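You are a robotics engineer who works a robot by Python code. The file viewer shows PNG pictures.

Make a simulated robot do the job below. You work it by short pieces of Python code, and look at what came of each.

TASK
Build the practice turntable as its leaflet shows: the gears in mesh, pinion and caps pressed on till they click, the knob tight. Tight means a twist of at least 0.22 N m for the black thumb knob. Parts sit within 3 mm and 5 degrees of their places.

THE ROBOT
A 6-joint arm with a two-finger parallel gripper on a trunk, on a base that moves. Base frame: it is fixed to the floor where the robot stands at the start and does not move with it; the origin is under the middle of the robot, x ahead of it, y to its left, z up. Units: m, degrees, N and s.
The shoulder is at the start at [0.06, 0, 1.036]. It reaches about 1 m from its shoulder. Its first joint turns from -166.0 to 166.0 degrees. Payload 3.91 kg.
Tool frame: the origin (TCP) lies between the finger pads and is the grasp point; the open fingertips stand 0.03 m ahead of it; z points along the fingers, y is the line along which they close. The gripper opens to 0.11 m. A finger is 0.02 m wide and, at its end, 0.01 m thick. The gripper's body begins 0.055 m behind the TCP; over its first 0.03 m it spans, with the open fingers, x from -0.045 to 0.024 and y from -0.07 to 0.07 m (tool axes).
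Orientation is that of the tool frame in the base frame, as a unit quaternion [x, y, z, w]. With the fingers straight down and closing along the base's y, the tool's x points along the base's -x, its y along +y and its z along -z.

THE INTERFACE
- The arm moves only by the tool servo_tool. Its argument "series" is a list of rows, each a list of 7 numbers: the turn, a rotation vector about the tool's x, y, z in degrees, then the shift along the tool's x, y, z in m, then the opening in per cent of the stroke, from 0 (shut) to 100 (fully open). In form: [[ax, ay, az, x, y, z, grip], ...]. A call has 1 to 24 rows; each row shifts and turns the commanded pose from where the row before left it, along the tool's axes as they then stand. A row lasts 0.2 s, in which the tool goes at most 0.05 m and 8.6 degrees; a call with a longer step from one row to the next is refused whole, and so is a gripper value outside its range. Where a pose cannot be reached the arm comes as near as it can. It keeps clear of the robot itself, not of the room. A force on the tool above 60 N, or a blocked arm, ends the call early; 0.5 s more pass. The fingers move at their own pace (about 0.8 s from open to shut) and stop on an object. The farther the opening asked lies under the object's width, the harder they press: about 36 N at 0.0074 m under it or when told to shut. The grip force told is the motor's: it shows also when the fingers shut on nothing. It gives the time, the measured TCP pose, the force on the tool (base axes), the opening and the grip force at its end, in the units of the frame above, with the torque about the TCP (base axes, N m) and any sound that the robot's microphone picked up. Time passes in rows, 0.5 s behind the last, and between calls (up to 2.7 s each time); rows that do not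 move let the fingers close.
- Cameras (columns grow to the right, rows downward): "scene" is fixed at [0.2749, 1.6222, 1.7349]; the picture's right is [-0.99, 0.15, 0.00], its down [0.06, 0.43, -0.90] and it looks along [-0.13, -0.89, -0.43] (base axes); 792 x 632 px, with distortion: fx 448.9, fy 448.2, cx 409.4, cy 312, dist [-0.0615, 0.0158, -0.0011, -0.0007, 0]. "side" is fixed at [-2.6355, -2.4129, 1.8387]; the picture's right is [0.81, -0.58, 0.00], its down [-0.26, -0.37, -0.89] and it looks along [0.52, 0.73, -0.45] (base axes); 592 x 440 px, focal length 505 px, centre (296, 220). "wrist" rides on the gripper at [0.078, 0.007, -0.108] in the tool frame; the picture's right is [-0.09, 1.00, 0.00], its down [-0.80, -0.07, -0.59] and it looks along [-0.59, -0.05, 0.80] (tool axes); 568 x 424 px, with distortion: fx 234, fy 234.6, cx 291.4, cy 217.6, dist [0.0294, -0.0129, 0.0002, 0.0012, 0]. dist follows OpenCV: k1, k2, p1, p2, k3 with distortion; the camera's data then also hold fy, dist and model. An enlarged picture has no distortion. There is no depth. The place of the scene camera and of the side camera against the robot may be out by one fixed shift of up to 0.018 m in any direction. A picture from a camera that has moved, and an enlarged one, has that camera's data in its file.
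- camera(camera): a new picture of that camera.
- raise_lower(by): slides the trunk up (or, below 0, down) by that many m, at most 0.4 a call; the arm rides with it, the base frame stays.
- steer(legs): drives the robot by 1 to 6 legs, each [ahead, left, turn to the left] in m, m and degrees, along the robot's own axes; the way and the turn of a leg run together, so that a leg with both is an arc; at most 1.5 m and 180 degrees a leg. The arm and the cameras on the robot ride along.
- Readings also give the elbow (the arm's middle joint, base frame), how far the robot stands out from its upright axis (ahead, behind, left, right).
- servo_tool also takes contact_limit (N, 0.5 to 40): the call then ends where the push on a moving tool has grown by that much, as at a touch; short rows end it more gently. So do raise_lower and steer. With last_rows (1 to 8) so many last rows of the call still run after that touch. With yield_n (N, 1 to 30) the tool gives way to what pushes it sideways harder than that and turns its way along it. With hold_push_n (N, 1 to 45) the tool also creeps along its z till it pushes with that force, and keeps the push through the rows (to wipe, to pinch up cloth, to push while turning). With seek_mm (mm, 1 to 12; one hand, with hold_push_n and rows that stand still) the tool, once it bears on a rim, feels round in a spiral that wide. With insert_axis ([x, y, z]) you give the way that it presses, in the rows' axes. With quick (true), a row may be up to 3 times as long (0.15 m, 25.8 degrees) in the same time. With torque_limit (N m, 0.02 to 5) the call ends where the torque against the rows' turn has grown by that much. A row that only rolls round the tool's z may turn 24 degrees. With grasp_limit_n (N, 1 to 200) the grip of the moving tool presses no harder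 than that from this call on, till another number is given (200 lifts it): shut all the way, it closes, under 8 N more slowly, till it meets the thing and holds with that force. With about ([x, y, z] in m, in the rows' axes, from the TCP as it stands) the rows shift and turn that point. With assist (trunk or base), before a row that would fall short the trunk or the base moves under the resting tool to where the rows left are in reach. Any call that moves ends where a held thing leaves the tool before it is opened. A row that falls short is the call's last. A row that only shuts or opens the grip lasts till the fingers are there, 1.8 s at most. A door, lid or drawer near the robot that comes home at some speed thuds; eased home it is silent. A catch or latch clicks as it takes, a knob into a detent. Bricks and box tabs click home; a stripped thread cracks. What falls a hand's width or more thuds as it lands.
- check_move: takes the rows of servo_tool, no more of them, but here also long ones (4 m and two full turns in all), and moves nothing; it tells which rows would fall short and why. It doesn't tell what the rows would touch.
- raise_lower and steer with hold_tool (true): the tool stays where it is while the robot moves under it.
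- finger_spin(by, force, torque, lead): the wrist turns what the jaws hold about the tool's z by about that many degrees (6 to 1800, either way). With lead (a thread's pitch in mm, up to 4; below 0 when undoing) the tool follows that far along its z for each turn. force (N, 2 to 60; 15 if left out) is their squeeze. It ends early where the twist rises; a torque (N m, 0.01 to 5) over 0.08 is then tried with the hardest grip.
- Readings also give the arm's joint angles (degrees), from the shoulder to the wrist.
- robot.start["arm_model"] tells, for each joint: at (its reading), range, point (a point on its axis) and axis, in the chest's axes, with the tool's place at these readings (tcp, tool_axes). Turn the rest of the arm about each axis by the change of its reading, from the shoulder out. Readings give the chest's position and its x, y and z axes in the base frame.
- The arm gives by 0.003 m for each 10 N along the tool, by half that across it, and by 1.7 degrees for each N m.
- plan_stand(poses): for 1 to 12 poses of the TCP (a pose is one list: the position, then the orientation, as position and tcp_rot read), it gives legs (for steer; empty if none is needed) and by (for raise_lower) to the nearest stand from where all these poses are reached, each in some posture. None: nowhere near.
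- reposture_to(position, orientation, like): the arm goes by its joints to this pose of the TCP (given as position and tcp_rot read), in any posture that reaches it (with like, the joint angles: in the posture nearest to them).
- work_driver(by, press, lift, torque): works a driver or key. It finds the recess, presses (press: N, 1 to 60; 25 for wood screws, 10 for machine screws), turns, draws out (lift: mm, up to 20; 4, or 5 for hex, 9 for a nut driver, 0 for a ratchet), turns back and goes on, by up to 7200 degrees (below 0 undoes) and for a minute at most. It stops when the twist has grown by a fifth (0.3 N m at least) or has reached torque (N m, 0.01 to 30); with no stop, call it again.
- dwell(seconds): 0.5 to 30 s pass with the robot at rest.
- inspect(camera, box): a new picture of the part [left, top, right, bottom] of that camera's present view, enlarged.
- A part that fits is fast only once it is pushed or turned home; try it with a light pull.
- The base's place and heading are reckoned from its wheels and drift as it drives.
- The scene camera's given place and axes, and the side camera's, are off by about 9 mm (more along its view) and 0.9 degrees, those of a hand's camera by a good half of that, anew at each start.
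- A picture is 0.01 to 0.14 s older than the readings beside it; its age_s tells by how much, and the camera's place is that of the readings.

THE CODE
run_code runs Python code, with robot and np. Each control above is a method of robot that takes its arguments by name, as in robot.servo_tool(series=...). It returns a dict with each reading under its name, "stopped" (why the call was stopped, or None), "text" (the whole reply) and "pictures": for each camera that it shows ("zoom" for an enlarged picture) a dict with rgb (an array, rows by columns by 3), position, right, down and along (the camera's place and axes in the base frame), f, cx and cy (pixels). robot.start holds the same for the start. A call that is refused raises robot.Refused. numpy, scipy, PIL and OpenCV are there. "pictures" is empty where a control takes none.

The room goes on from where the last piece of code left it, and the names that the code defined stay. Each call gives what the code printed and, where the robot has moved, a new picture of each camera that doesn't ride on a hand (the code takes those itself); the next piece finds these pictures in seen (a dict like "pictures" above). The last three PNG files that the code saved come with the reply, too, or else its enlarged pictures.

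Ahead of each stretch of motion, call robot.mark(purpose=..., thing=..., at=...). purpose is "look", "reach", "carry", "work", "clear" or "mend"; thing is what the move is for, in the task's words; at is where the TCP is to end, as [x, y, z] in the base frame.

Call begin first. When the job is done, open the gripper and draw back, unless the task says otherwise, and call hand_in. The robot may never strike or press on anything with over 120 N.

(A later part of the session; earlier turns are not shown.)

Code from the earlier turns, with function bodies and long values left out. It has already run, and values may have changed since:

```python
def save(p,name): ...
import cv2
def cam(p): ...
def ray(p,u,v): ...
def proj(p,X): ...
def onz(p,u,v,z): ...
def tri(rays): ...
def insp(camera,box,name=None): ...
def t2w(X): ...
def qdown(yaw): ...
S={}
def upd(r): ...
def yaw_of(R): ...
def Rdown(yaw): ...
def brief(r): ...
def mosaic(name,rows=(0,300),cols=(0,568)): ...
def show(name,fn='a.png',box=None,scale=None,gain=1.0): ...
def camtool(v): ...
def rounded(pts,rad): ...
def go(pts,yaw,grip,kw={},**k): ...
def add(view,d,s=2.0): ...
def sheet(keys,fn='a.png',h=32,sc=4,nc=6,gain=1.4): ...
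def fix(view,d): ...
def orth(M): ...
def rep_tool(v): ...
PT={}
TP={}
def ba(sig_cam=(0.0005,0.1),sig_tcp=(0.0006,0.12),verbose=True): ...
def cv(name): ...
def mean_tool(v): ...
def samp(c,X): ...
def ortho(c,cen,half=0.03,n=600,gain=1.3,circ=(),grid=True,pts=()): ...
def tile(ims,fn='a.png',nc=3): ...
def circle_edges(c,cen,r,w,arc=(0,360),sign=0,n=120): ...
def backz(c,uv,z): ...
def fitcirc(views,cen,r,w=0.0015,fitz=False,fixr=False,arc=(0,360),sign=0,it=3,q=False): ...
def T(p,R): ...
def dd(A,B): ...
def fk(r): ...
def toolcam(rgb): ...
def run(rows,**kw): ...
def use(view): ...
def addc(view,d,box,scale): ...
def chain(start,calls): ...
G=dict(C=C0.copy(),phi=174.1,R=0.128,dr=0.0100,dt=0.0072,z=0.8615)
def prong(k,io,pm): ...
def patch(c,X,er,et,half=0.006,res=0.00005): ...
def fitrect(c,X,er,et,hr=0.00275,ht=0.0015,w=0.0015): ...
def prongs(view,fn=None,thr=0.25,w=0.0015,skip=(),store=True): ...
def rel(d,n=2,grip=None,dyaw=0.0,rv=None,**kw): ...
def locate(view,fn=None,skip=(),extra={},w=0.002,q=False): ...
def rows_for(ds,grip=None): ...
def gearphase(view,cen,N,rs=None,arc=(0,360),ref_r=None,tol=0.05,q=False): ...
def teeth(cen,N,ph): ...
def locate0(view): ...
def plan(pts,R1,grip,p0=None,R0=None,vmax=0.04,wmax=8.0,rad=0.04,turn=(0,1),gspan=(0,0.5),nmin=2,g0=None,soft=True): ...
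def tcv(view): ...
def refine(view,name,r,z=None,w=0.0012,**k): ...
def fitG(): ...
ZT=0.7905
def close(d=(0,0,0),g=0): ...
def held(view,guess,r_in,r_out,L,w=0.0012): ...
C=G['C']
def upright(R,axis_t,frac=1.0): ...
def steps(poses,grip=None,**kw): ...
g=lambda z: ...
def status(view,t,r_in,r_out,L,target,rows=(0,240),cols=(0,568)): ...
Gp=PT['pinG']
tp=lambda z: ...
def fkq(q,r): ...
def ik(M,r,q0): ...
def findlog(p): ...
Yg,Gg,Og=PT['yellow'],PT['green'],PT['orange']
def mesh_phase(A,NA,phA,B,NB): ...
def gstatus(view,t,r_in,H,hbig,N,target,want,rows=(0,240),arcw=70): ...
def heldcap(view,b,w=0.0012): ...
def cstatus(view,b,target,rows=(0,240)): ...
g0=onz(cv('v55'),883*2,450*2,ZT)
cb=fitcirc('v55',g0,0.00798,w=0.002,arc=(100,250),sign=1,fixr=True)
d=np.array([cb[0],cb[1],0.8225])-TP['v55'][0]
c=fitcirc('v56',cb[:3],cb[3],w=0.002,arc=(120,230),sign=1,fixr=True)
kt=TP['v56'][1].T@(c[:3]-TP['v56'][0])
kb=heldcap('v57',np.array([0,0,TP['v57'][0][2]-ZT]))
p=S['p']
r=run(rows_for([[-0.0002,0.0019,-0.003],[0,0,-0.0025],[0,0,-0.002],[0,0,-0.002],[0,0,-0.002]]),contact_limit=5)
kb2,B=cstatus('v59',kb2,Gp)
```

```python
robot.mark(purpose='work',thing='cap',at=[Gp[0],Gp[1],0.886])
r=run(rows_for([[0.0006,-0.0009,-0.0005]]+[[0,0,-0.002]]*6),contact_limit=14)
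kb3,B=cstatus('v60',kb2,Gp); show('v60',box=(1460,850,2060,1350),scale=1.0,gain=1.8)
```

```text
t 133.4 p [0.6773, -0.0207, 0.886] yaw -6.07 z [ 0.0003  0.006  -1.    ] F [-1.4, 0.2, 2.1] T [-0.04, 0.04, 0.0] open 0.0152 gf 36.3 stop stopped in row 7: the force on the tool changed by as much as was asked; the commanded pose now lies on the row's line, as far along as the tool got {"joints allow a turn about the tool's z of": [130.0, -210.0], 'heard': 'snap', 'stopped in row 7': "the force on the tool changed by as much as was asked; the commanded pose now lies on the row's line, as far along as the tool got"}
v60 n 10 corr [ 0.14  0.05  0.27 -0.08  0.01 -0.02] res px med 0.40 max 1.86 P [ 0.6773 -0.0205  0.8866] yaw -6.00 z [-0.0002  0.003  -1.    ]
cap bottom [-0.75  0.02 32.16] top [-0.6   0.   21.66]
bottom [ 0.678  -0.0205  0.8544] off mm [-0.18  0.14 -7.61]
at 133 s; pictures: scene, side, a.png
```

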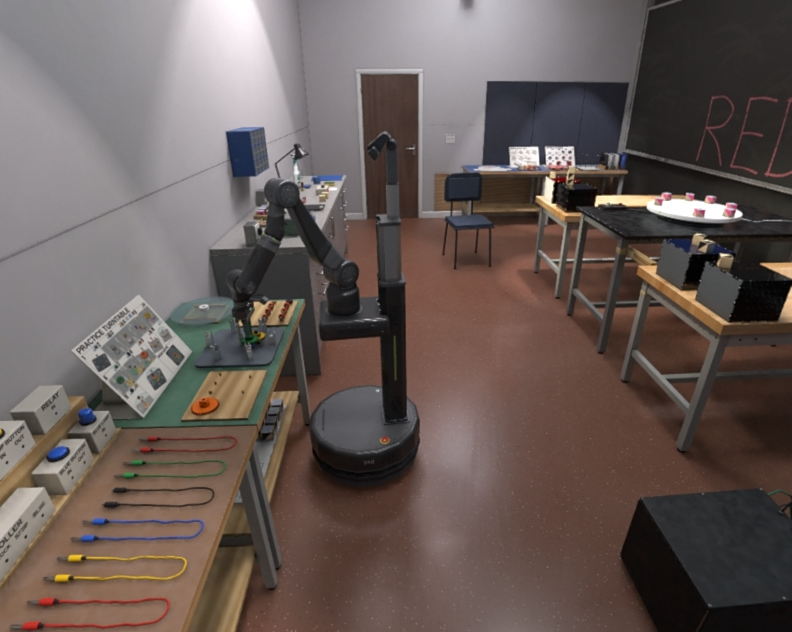

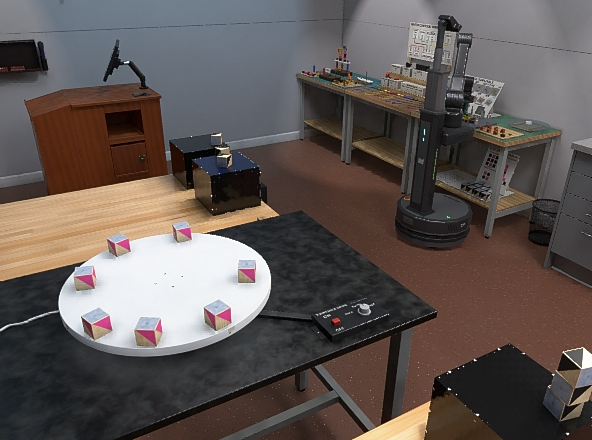

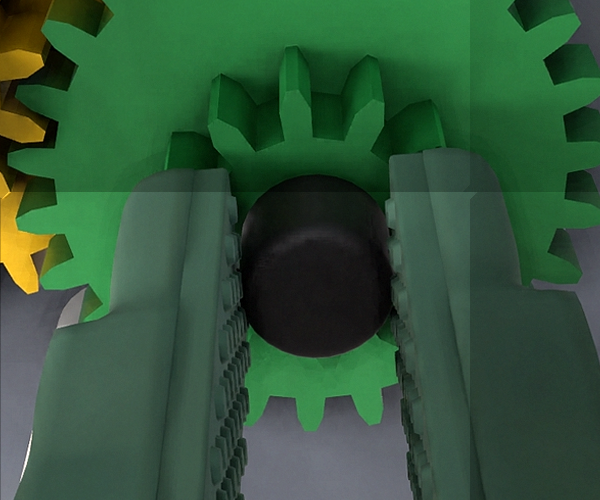

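```python
r=run(rows_for([[0,0,0.002],[0,0,0],[0,0,0]])); assert r['mean force'][2]<-1.5
phGs=gearphase('v58',[Gp[0],Gp[1],0.8537],12,arc=(85,270)); phGb=gearphase('v58',[Gp[0],Gp[1],0.8417],26,arc=(100,220))
wantO=mesh_phase(Gp,12,phGb+23.1,C,34); print('want',wantO,'turn',(wantO-9.9+5.294)%10.588-5.294)
robot.mark(purpose='clear',thing='cap',at=[Gp[0],Gp[1],0.93])
run([[0,0,0,0,0,0,24]])
p=S['p']
robot.mark(purpose='reach',thing='orange gear',at=[Og[0],Og[1],0.834])
r=go([[p[0],p[1],0.935],[Og[0]-0.01,Og[1]-0.05,0.925],[Og[0],Og[1],0.895],[Og[0],Og[1],0.865]],0,42,rad=0.03,gspan=(0.3,1))
mosaic('v61',rows=(40,250),cols=(160,430)); locate0('v61')
c=fitcirc('v61',Og,0.00625,w=0.002,fixr=True); show('v61',box=(1200,500,2400,1500),scale=0.8,gain=1.2)
```

```text
t 134.0 p [0.6774, -0.0207, 0.886] yaw -6.07 z [-0.0018  0.0041 -1.    ] F [-1.7, 1.1, -7.1] T [0.03, 0.04, -0.01] open 0.0152 gf 36.0 stop None {'mean force': [-1.52, 0.87, -5.89], "joints allow a turn about the tool's z of": [130.0, -210.0]}
tooth at 27.04 (pitch 30.00) strength 0.07
tooth at 3.89 (pitch 13.85) strength 0.10
want 4.150980249917479 turn 4.838980249917477
t 135.2 p [0.6769, -0.0208, 0.8864] yaw -5.96 z [ 0.0002  0.004  -1.    ] F [0.4, 0.5, -0.2] T [-0.01, 0.0, -0.02] open 0.0259 gf 0.1 stop None {'mean force': [0.18, 0.12, -0.56], "joints allow a turn about the tool's z of": [130.0, -210.0]}
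t 138.6 p [0.7743, 0.3437, 0.8655] yaw 0.34 z [-0.     0.002 -1.   ] F [-0.8, 0.1, 0.8] T [-0.02, -0.02, 0.01] open 0.046 gf 0.0 stop None {"joints allow a turn about the tool's z of": [110.0, -220.0]}
 rows 15 miss mm [ 1.3 -0.2  0.5]
circle [0.7727 0.3437 0.8238] r mm 6.25 med res 0.067 n 120
at 139 s; pictures: scene, side, a.png
```

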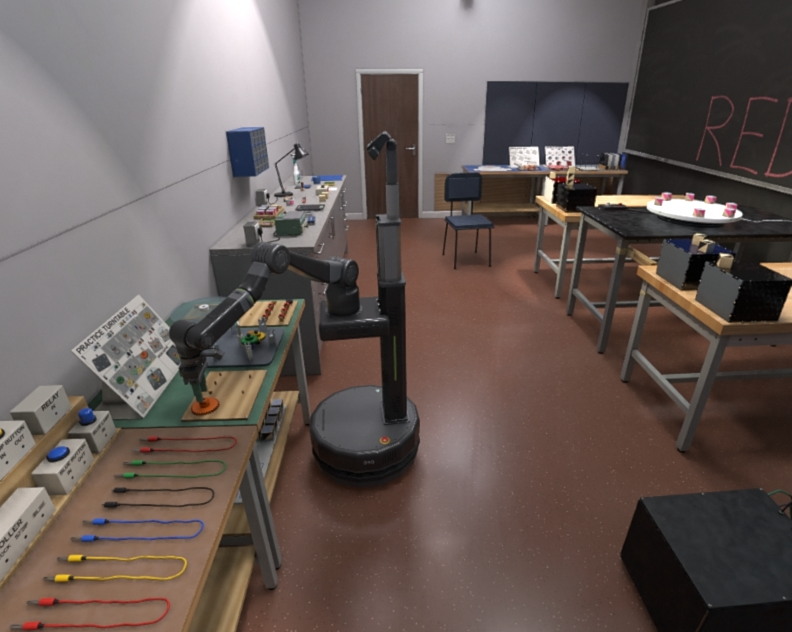

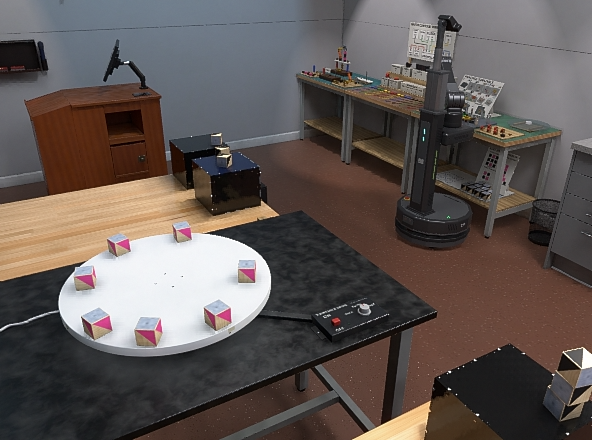

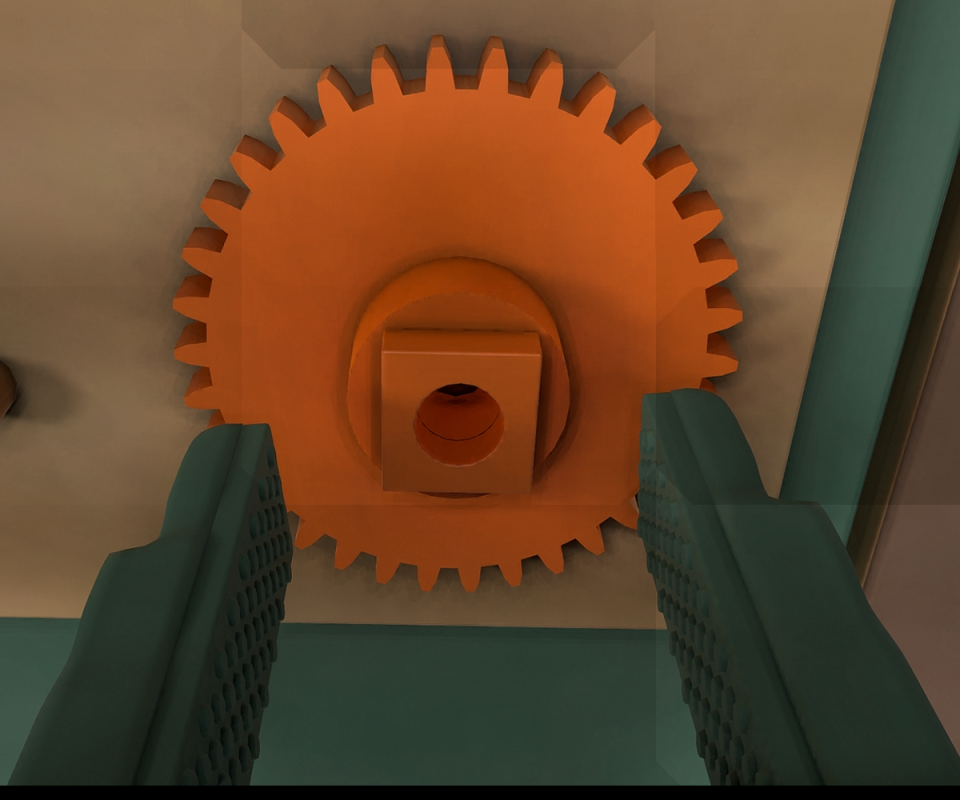

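```python
ho=fitcirc(['v1','v17','v61'],Og,0.0063,w=0.0008,fitz=True)
for z in (0.8005,): hb=fitcirc('v61',[c[0],c[1],z],0.0165,w=0.0015,arc=(110,250))
ht=fitcirc(['v17','v61'],[c[0],c[1],0.8155],hb[3],w=0.0015,arc=[(170,290),(110,250)],fitz=True)
phO=gearphase('v61',[c[0],c[1],0.8005],34,arc=(90,270))
tile([ortho('v61',[c[0],c[1],z],0.022,450,circ=[(c[0],c[1],hb[3])]) for z in (0.8005,ht[2],ho[2])],'b.png')
d=np.array([c[0],c[1],0.8335])-TP['v61'][0]; print(d); assert np.linalg.norm(d[:2])<0.005
r=run(rows_for([[d[0]*0.8,d[1]*0.8,d[2]*0.3],[0,0,d[2]*0.35],[0,0,d[2]*0.23],[0,0,d[2]*0.12]]))
mosaic('v62',rows=(130,230),cols=(245,345)); locate0('v62')
c=fitcirc('v62',ho[:3],ho[3],w=0.002,fixr=True); ot=TP['v62'][1].T@(c[:3]-TP['v62'][0]); print('in tool',ot,TP['v62'][0])
show('v62','a.png',box=(1460,850,2060,1350),scale=1.0,gain=1.5)
```

```text
circle [0.7726 0.3437 0.8241] r mm 6.30 med res 0.080 n 359
circle [0.7724 0.3437 0.8005] r mm 15.93 med res 0.077 n 120
circle [0.7728 0.3437 0.8167] r mm 16.58 med res 0.055 n 230
tooth at 10.09 (pitch 10.59) strength 0.16
[-0.001   0.0003 -0.0333]
t 139.8 p [0.7733, 0.3444, 0.8313] yaw 0.23 z [-0.002  0.002 -1.   ] F [-0.6, -0.2, -0.6] T [0.0, 0.0, 0.02] open 0.046 gf 0.1 stop None {"joints allow a turn about the tool's z of": [110.0, -220.0]}
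circle [0.7724 0.3429 0.8241] r mm 6.30 med res 0.028 n 119
in tool [ 0.0007 -0.0021  0.0077] [0.7731 0.3449 0.8318]
at 140 s; pictures: scene, side, b.png, a.png
```

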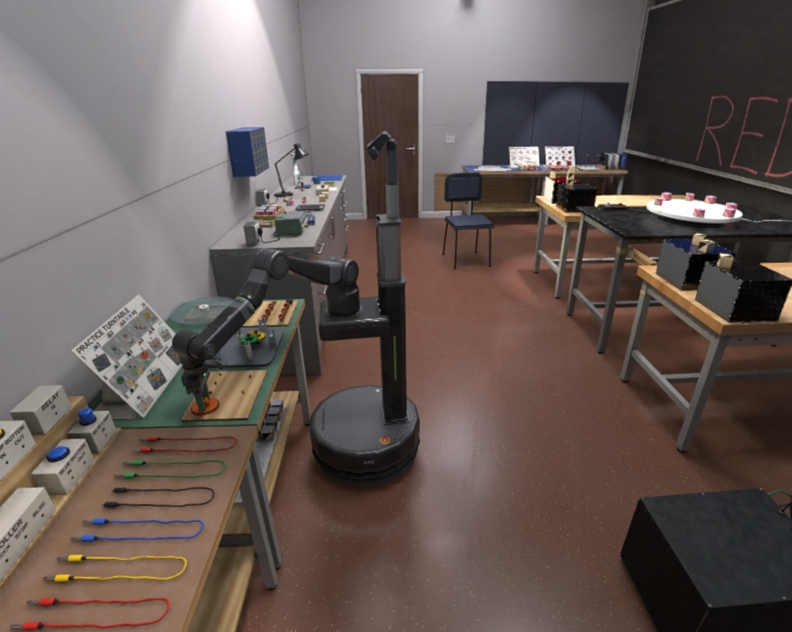

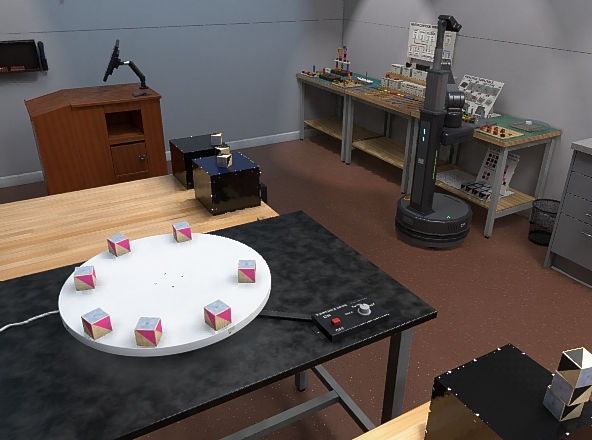

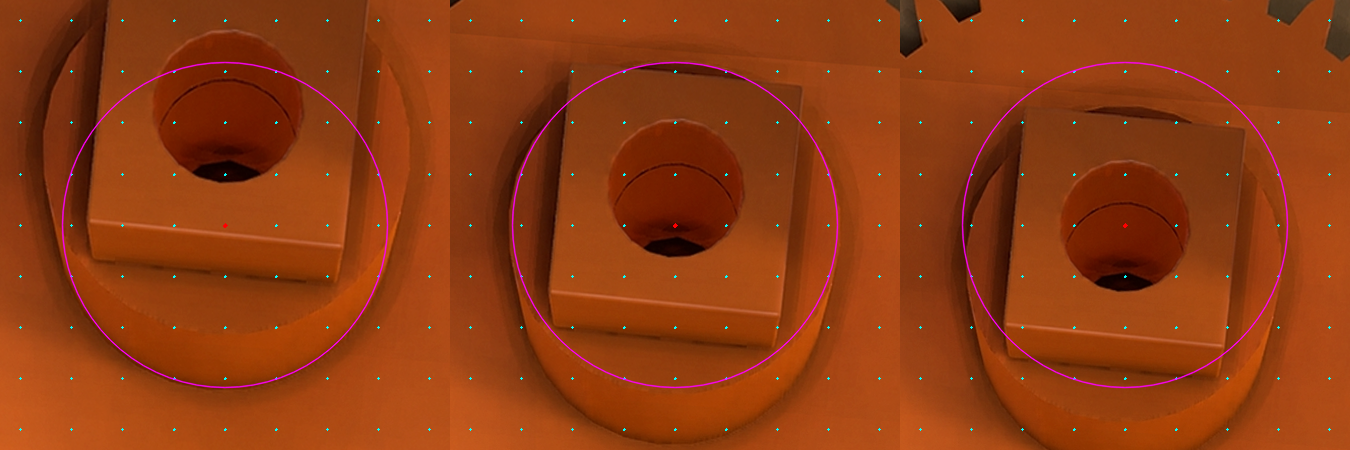

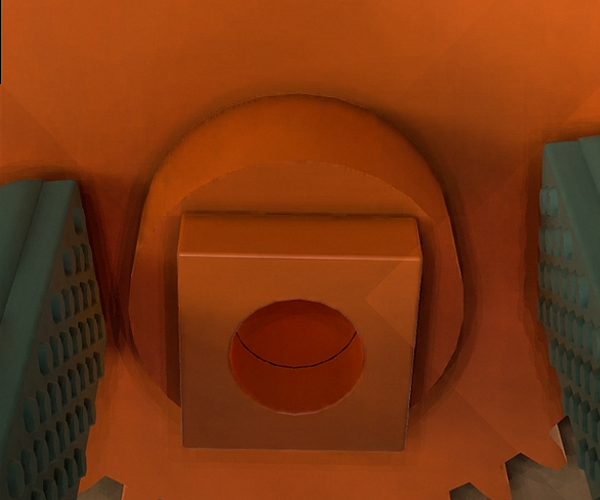

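```python
r=close((0.0005,-0.0017,-0.0008)); assert 0.028<r['opening']<0.034
mosaic('v63',rows=(130,230),cols=(245,345)); locate0('v63')
ot=fitcirc(tcv('v63'),[0,0,TP['v63'][0][2]-0.8241],0.0063,w=0.0015,fixr=True)[:3]
p=S['p']
robot.mark(purpose='carry',thing='orange gear',at=[C[0],C[1],0.885])
r=go([[p[0],p[1],0.885],[0.755,0.2,0.975],[C[0],C[1],0.975],[C[0],C[1],0.958]],5.0,0,rad=0.05)
ot,B,dphi,Xb,ph=gstatus('v64',ot,0.0063,0.0336,0.010,34,PT['post'],wantO,arcw=65); show('v64')
```

```text
t 140.9 p [0.7728, 0.342, 0.8315] yaw 0.34 z [-0.004 -0.002 -1.   ] F [-0.9, 0.7, 0.3] T [0.0, -0.02, -0.04] open 0.032 gf 35.7 stop None {"joints allow a turn about the tool's z of": [110.0, -220.0]}
circle [-0.0003 -0.      0.0082] r mm 6.30 med res 0.043 n 119
t 144.6 p [0.7209, -0.0569, 0.9585] yaw 4.47 z [ 0.0042 -0.0038 -1.    ] F [0.1, -1.1, -0.3] T [-0.03, -0.02, 0.03] open 0.032 gf 35.8 stop None {"joints allow a turn about the tool's z of": [150.0, -190.0]}
 rows 16 miss mm [-1.   1.4  0.5]
v64 n 16 corr [ 0.32 -0.51 -0.25  0.    0.02  0.02] res px med 0.27 max 1.21 P [ 0.7205 -0.0581  0.9583] yaw 4.56 z [ 0.004  -0.0029 -1.    ]
top in tool [-0.27 -0.02  8.19] bottom [ 0.721  -0.0582  0.9165] off mm [-0.91  0.05  7.38] phase 3.69 want 4.15 turn by 0.46
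at 145 s; pictures: scene, side, a.png
```

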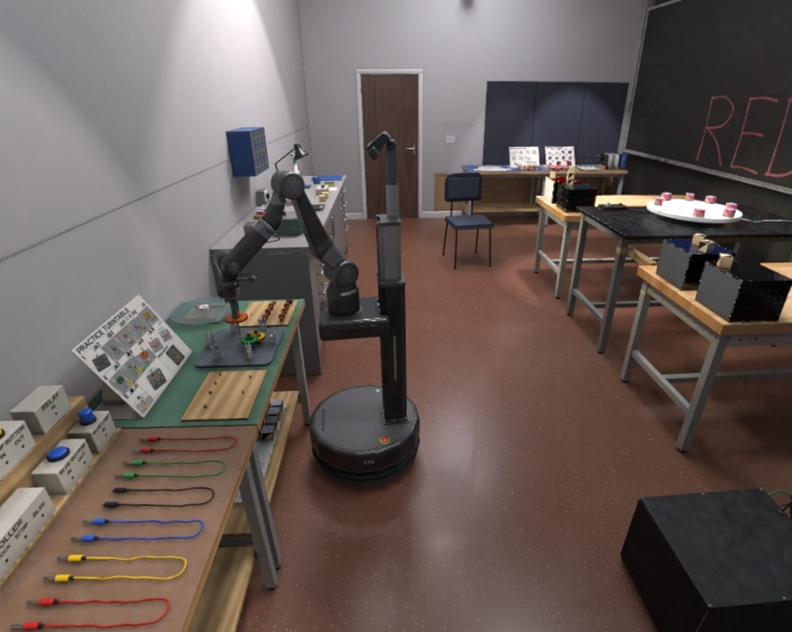

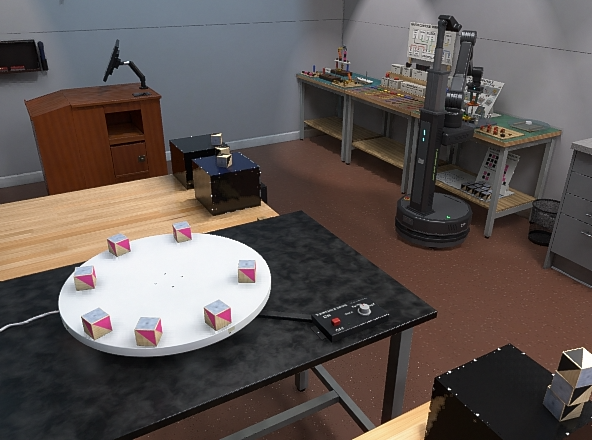

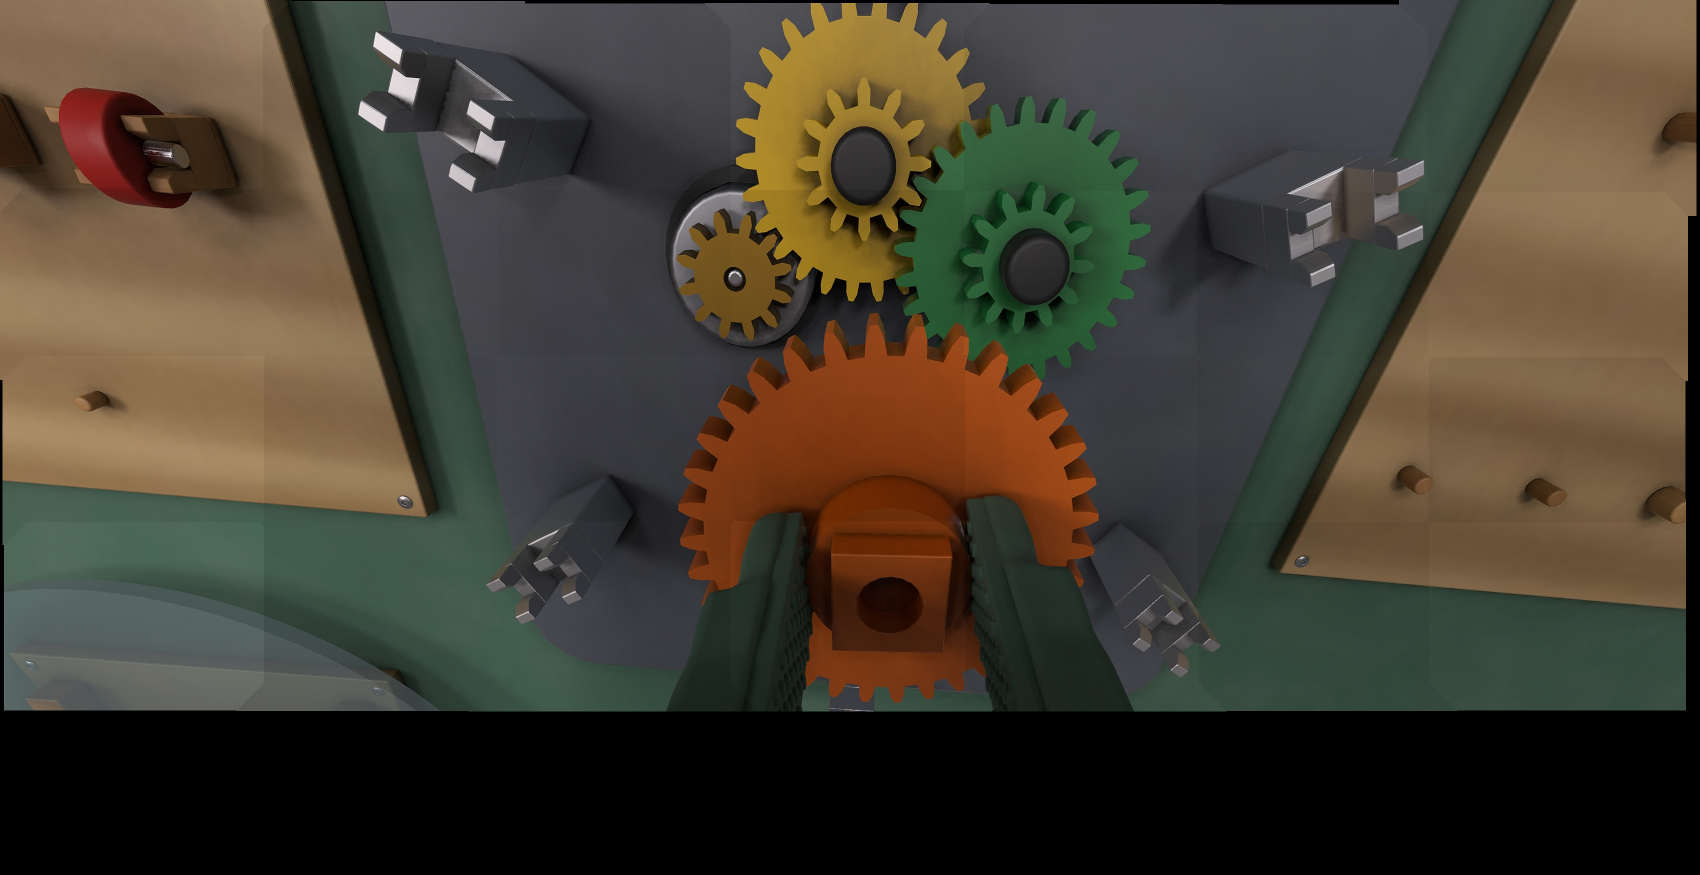

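```python
gearphase('v64',[Gp[0],Gp[1],0.8537],12)
rows=rows_for([[0.0008,0.0,-0.004],[0,0,-0.005],[0,0,-0.005],[0,0,-0.004],[0,0,-0.002]]); rows[0][2]=-0.4
r=run(rows,contact_limit=5)
ot,B,dphi,Xb,ph=gstatus('v65',ot,0.0063,0.0336,0.010,34,PT['post'],wantO,arcw=65); show('v65',box=(1200,400,2400,1450),scale=0.5)
```

```text
tooth at 28.76 (pitch 30.00) strength 0.03
t 145.9 p [0.7203, -0.0581, 0.9387] yaw 5.16 z [ 0.0059  0.0023 -1.    ] F [-0.2, -0.3, 0.2] T [0.02, 0.0, 0.0] open 0.032 gf 36.1 stop None {"joints allow a turn about the tool's z of": [150.0, -190.0]}
v65 n 14 corr [ 0.24  0.11 -0.56  0.12  0.05 -0.12] res px med 0.36 max 1.02 P [ 0.7207 -0.058   0.9387] yaw 5.05 z [ 0.0046  0.0056 -1.    ]
top in tool [-0.26 -0.02  8.19] bottom [ 0.7212 -0.0578  0.8969] off mm [ -0.68   0.48 -12.2 ] phase 4.00 want 4.15 turn by 0.15
at 146 s; pictures: scene, side, a.png
```

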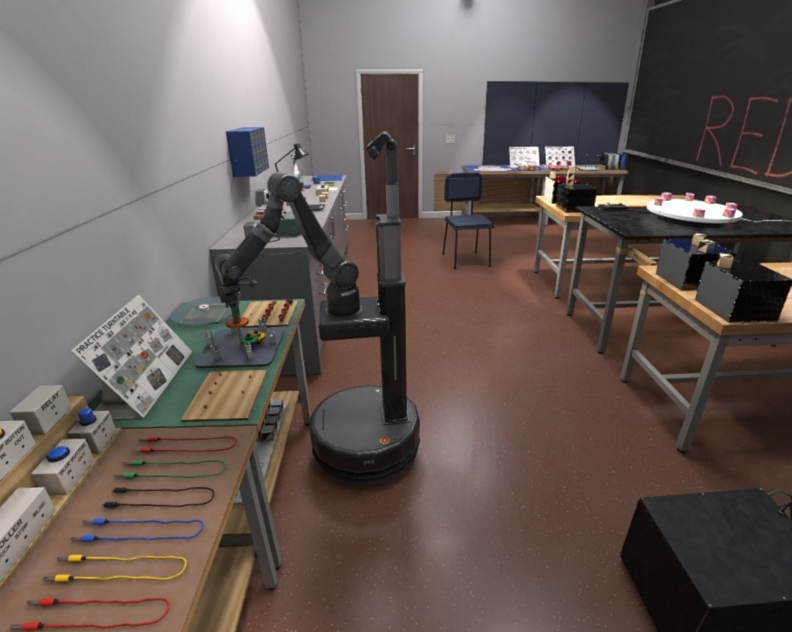

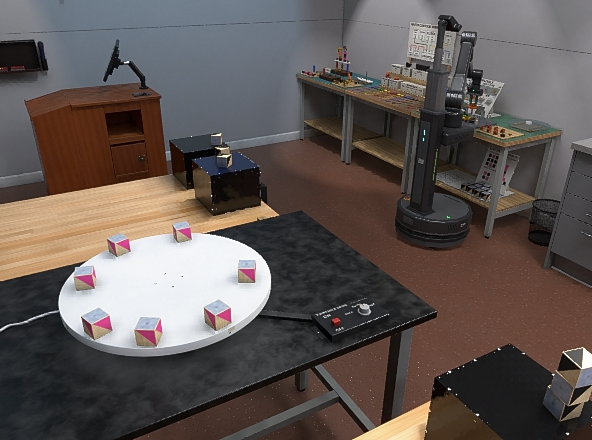

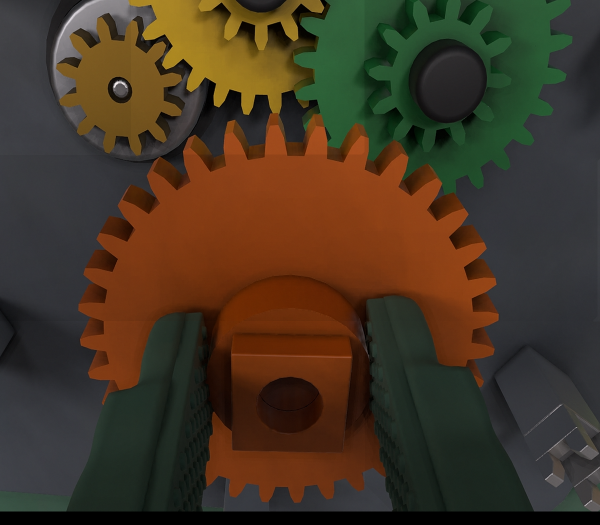

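```python
phGb=gearphase('v65',[Gp[0],Gp[1],0.8417],26,arc=(60,200),tol=0.08); wantO=mesh_phase(Gp,12,phGb+23.1,C,34); print(wantO)
r=run(rows_for([[0.0006,-0.0003,-0.001],[0,0,-0.002],[0,0,-0.002],[0,0,-0.003]]+[[0,0,-0.005]]*6),contact_limit=7)
ot,B,dphi,Xb,ph=gstatus('v66',ot,0.0063,0.0336,0.010,34,PT['post'],wantO,arcw=35); show('v66','b.png',box=(1200,200,2600,1450),scale=0.6)
tile([ortho('v66',[Gp[0],Gp[1],0.8537],0.025,500,pts=teeth(Gp,12,phGb+23.1))])
```

```text
tooth at 4.00 (pitch 13.85) strength 0.19
4.111850654731979
t 147.4 p [0.7214, -0.0581, 0.9336] yaw 5.04 z [-0.0003  0.006  -1.    ] F [-1.3, 1.3, -0.8] T [0.08, 0.07, 0.01] open 0.032 gf 35.9 stop stopped in row 5: the force on the tool changed by as much as was asked; the commanded pose now lies on the row's line, as far along as the tool got {"joints allow a turn about the tool's z of": [150.0, -190.0], 'stopped in row 5': "the force on the tool changed by as much as was asked; the commanded pose now lies on the row's line, as far along as the tool got"}
v66 n 14 corr [-0.28 -0.36 -0.01  0.07  0.02 -0.06] res px med 0.34 max 1.08 P [ 0.7211 -0.059   0.9338] yaw 5.05 z [ 0.0012  0.0067 -1.    ]
top in tool [-0.27 -0.01  8.19] bottom [ 0.7214 -0.0587  0.892 ] off mm [ -0.48  -0.39 -17.07] phase 3.96 want 4.11 turn by 0.15
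at 147 s; pictures: scene, side, b.png, a.png
```

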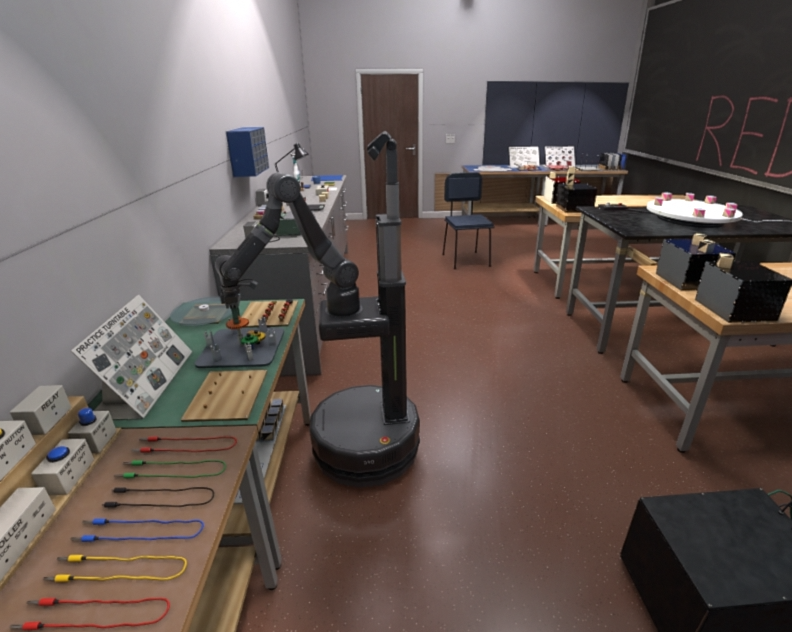

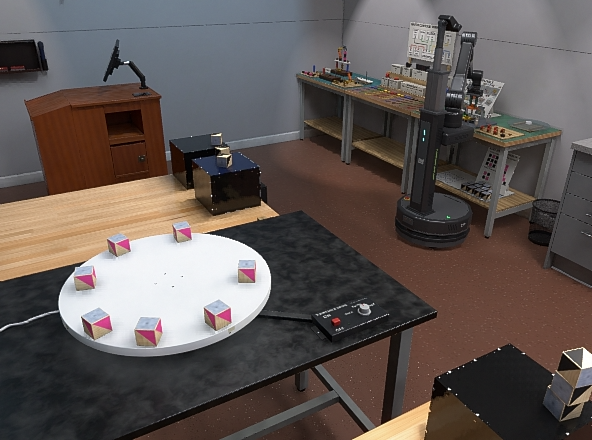

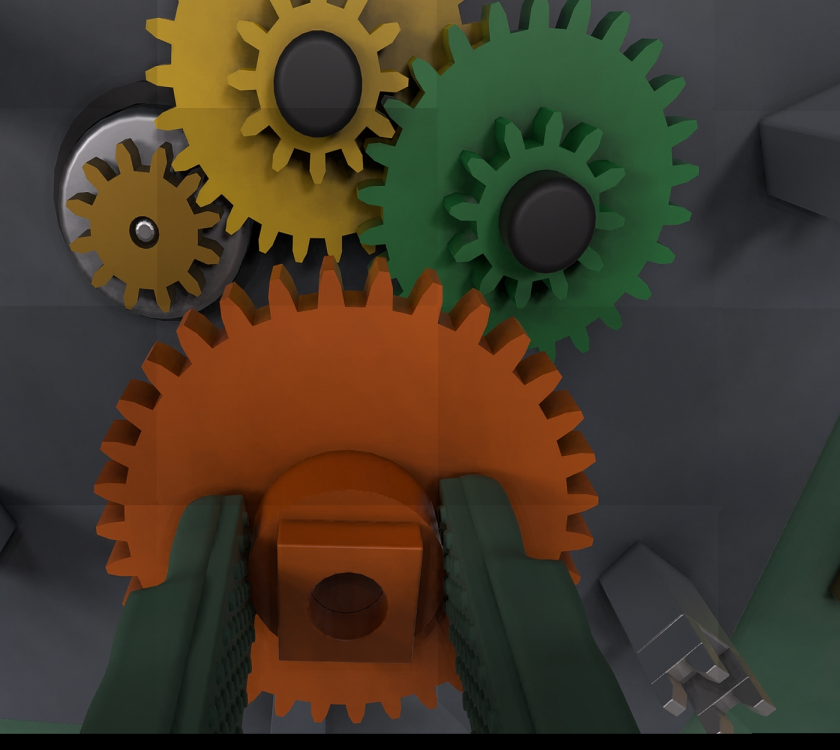

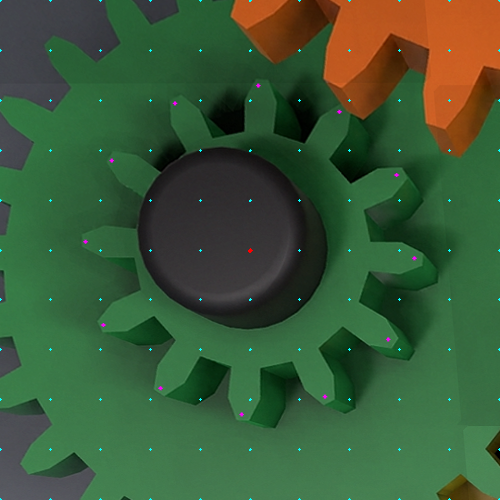

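```python
r=run(rows_for([[0.0004,0.0005,0.0003],[0,0,-0.001],[0,0,-0.002],[0,0,-0.003],[0,0,-0.004]]+[[0,0,-0.005]]*5),contact_limit=7)
ot,B,dphi,Xb,ph=gstatus('v67',ot,0.0063,0.0336,0.010,34,PT['post'],wantO,arcw=35); show('v67','b.png',box=(1200,200,2600,1450),scale=0.6)
```

```text
t 149.8 p [0.7214, -0.0586, 0.9002] yaw 5.04 z [-0.0021  0.0019 -1.    ] F [-4.7, -1.5, 0.9] T [-0.08, 0.17, -0.04] open 0.032 gf 36.2 stop None {"joints allow a turn about the tool's z of": [150.0, -190.0]}
v67 n 8 corr [-0.11  0.03 -0.6   0.04  0.01 -0.03] res px med 0.26 max 1.53 P [ 0.7211 -0.0585  0.9006] yaw 5.05 z [-0.0018  0.0031 -1.    ]
top in tool [-0.15  0.1   8.19] bottom [ 0.7212 -0.0582  0.8588] off mm [ -0.68   0.05 -50.29] phase 4.11 want 4.11 turn by 0.00
at 150 s; pictures: scene, side, b.png
```

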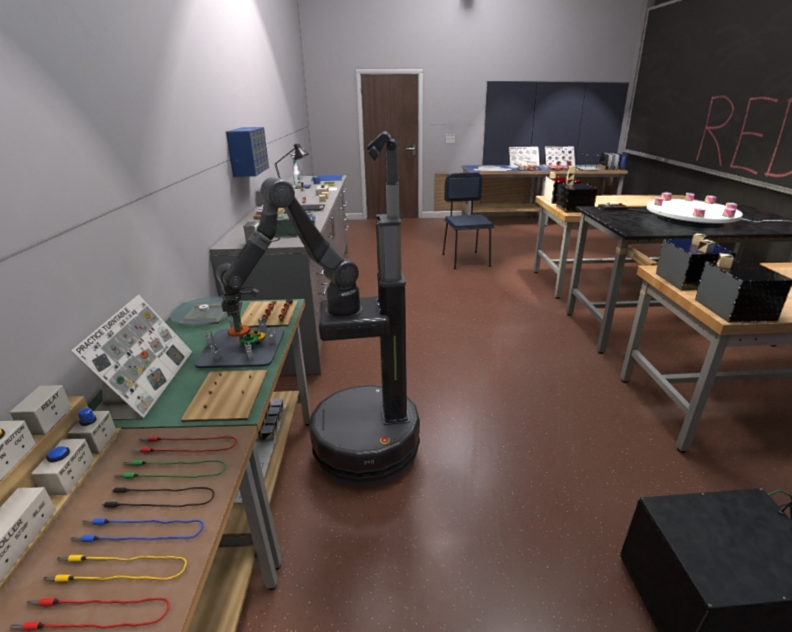

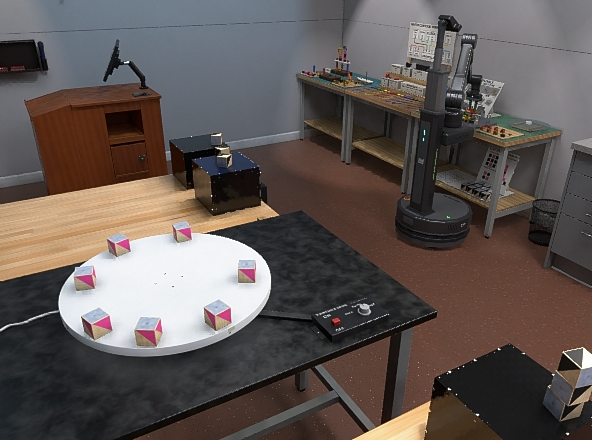

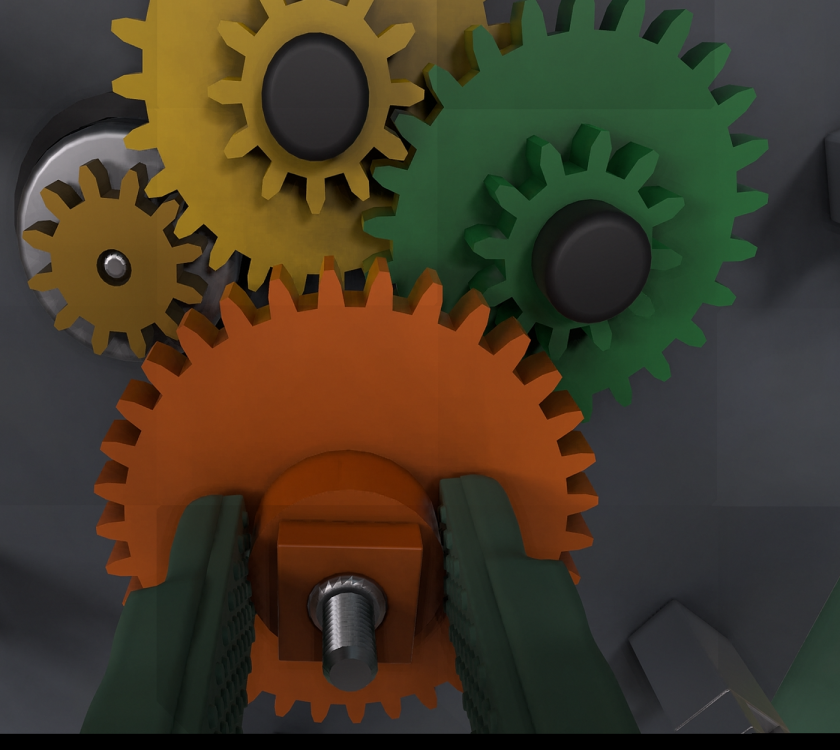

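```python
r=run(rows_for([[-0.0007,-0.0002,-0.002],[0,0,-0.003],[0,0,-0.003],[0,0,-0.003],[0,0,-0.003],[0,0,-0.0025]]),contact_limit=7)
ot,B,dphi,Xb,ph=gstatus('v68',ot,0.0063,0.0336,0.010,34,PT['post'],wantO,arcw=35,rows=(0,270)); show('v68','b.png',box=(1200,200,2600,1600),scale=0.6)
```

```text
t 151.4 p [0.72, -0.0575, 0.8842] yaw 5.16 z [ 0.0018  0.0041 -1.    ] F [-3.8, 1.1, 1.9] T [-0.01, 0.18, 0.05] open 0.032 gf 35.7 stop None {"joints allow a turn about the tool's z of": [150.0, -190.0]}
v68 n 9 corr [ 1.19 -0.32  0.4   0.02  0.   -0.1 ] res px med 0.35 max 1.70 P [ 0.721  -0.0587  0.8848] yaw 5.04 z [ 0.0011  0.0045 -1.    ]
top in tool [-0.19  0.02  8.19] bottom [ 0.7213 -0.0585  0.843 ] off mm [ -0.61  -0.18 -66.12] phase 4.10 want 4.11 turn by 0.01
at 151 s; pictures: scene, side, b.png
```

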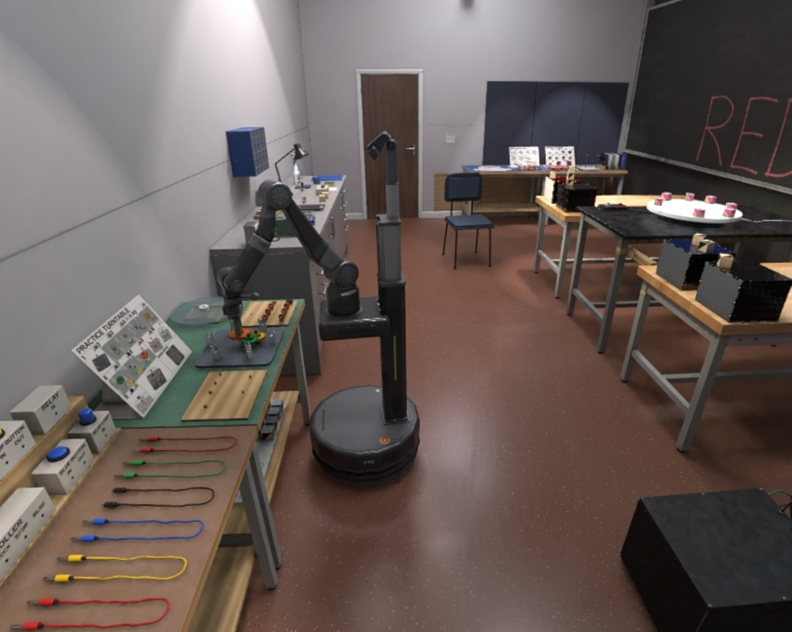

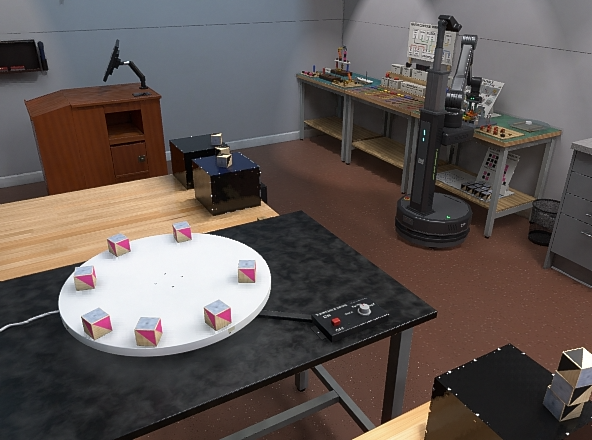

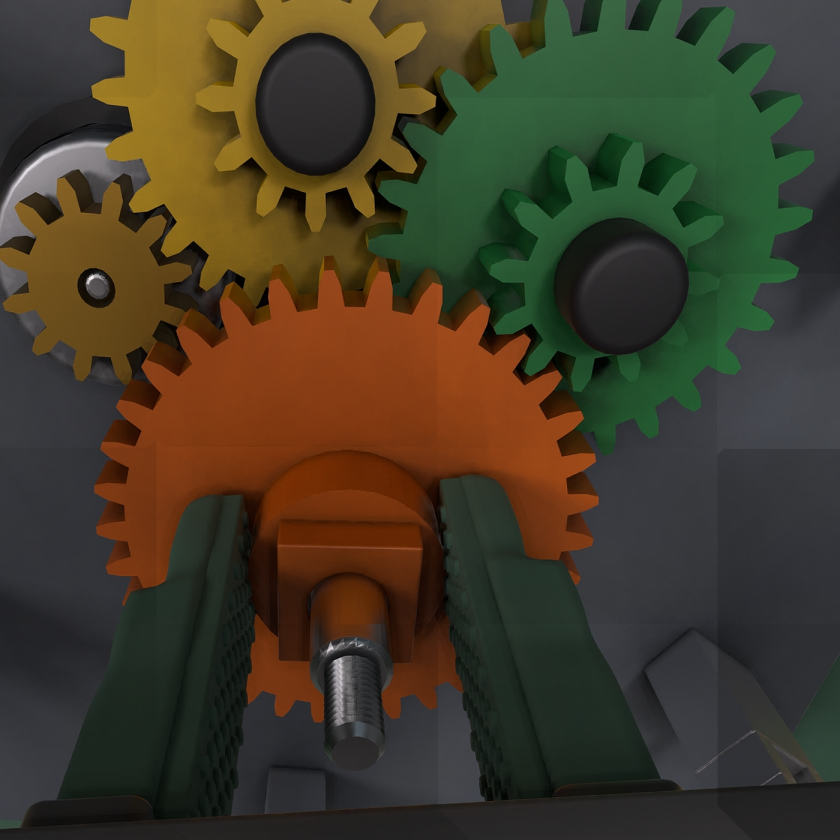

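```python
def plane(view,cen,e1,e2,half=0.025,n=600,gain=1.3,circ=()):
    """view rectified on the plane through cen; right = e1, up = e2"""
    c=cv(view) if isinstance(view,str) else view; a=np.linspace(-half,half,n)
    X=np.array(cen)+a[None,:,None]*np.array(e1)+(-a)[:,None,None]*np.array(e2)
    im=np.ascontiguousarray(np.clip(samp(c,X)*gain,0,255).astype(np.uint8)); s=(n-1)/(2*half)
    for i in np.arange(-int(half/0.005),int(half/0.005)+1):
        for j in np.arange(-int(half/0.005),int(half/0.005)+1):
            cv2.circle(im,(int(round((half+i*0.005)*s)),int(round((half+j*0.005)*s))),2 if i==j==0 else 1,(255,0,0) if i==j==0 else (0,255,255),-1)
    for x,y,r_ in circ: cv2.circle(im,(int((half+x)*s*16),int((half-y)*s*16)),int(r_*s*16),(255,0,255),1,cv2.LINE_AA,4)
    return im
# axle end (towards -y) of the far row's first roller in several views
obs=[('v4',1218*2,333*2),('v5',900+836/0.7,300+212/0.7),('v10',700+1152/0.6,100+656/0.6),('v55',1256*2,591*2)]
Xe,e=tri([ray(cv(v),u,w_) for v,u,w_ in obs]); print(Xe,e)
ea=np.array([np.cos(np.radians(84.1)),np.sin(np.radians(84.1)),0]); eb=np.array([ea[1],-ea[0],0]); ez=np.array([0,0,1.0])
tile([plane(v,Xe,eb,ez,0.025,500) for v in ('v10','v55','v4')]+[plane(v,Xe+ea*0.0075,eb,ez,0.025,500) for v in ('v10','v55','v4')])
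# a post's cheek from the side
a=np.radians(G['phi']+60); er=np.array([np.cos(a),np.sin(a),0]); et=np.array([-np.sin(a),np.cos(a),0])
Xp=np.r_[G['C'],G['z']]+er*(G['R']-0.0128)
tile([plane(v,Xp,et,ez,0.025,500,1.8) for v in ('v32','v64','v58')],'b.png')
```

```text
[ 0.6524 -0.2909  0.8109] [0.0003814148135339278, 0.0003579732993792785, 0.0004686357550102351, 0.0002875544774515299]
at 151 s; pictures: a.png, b.png
```

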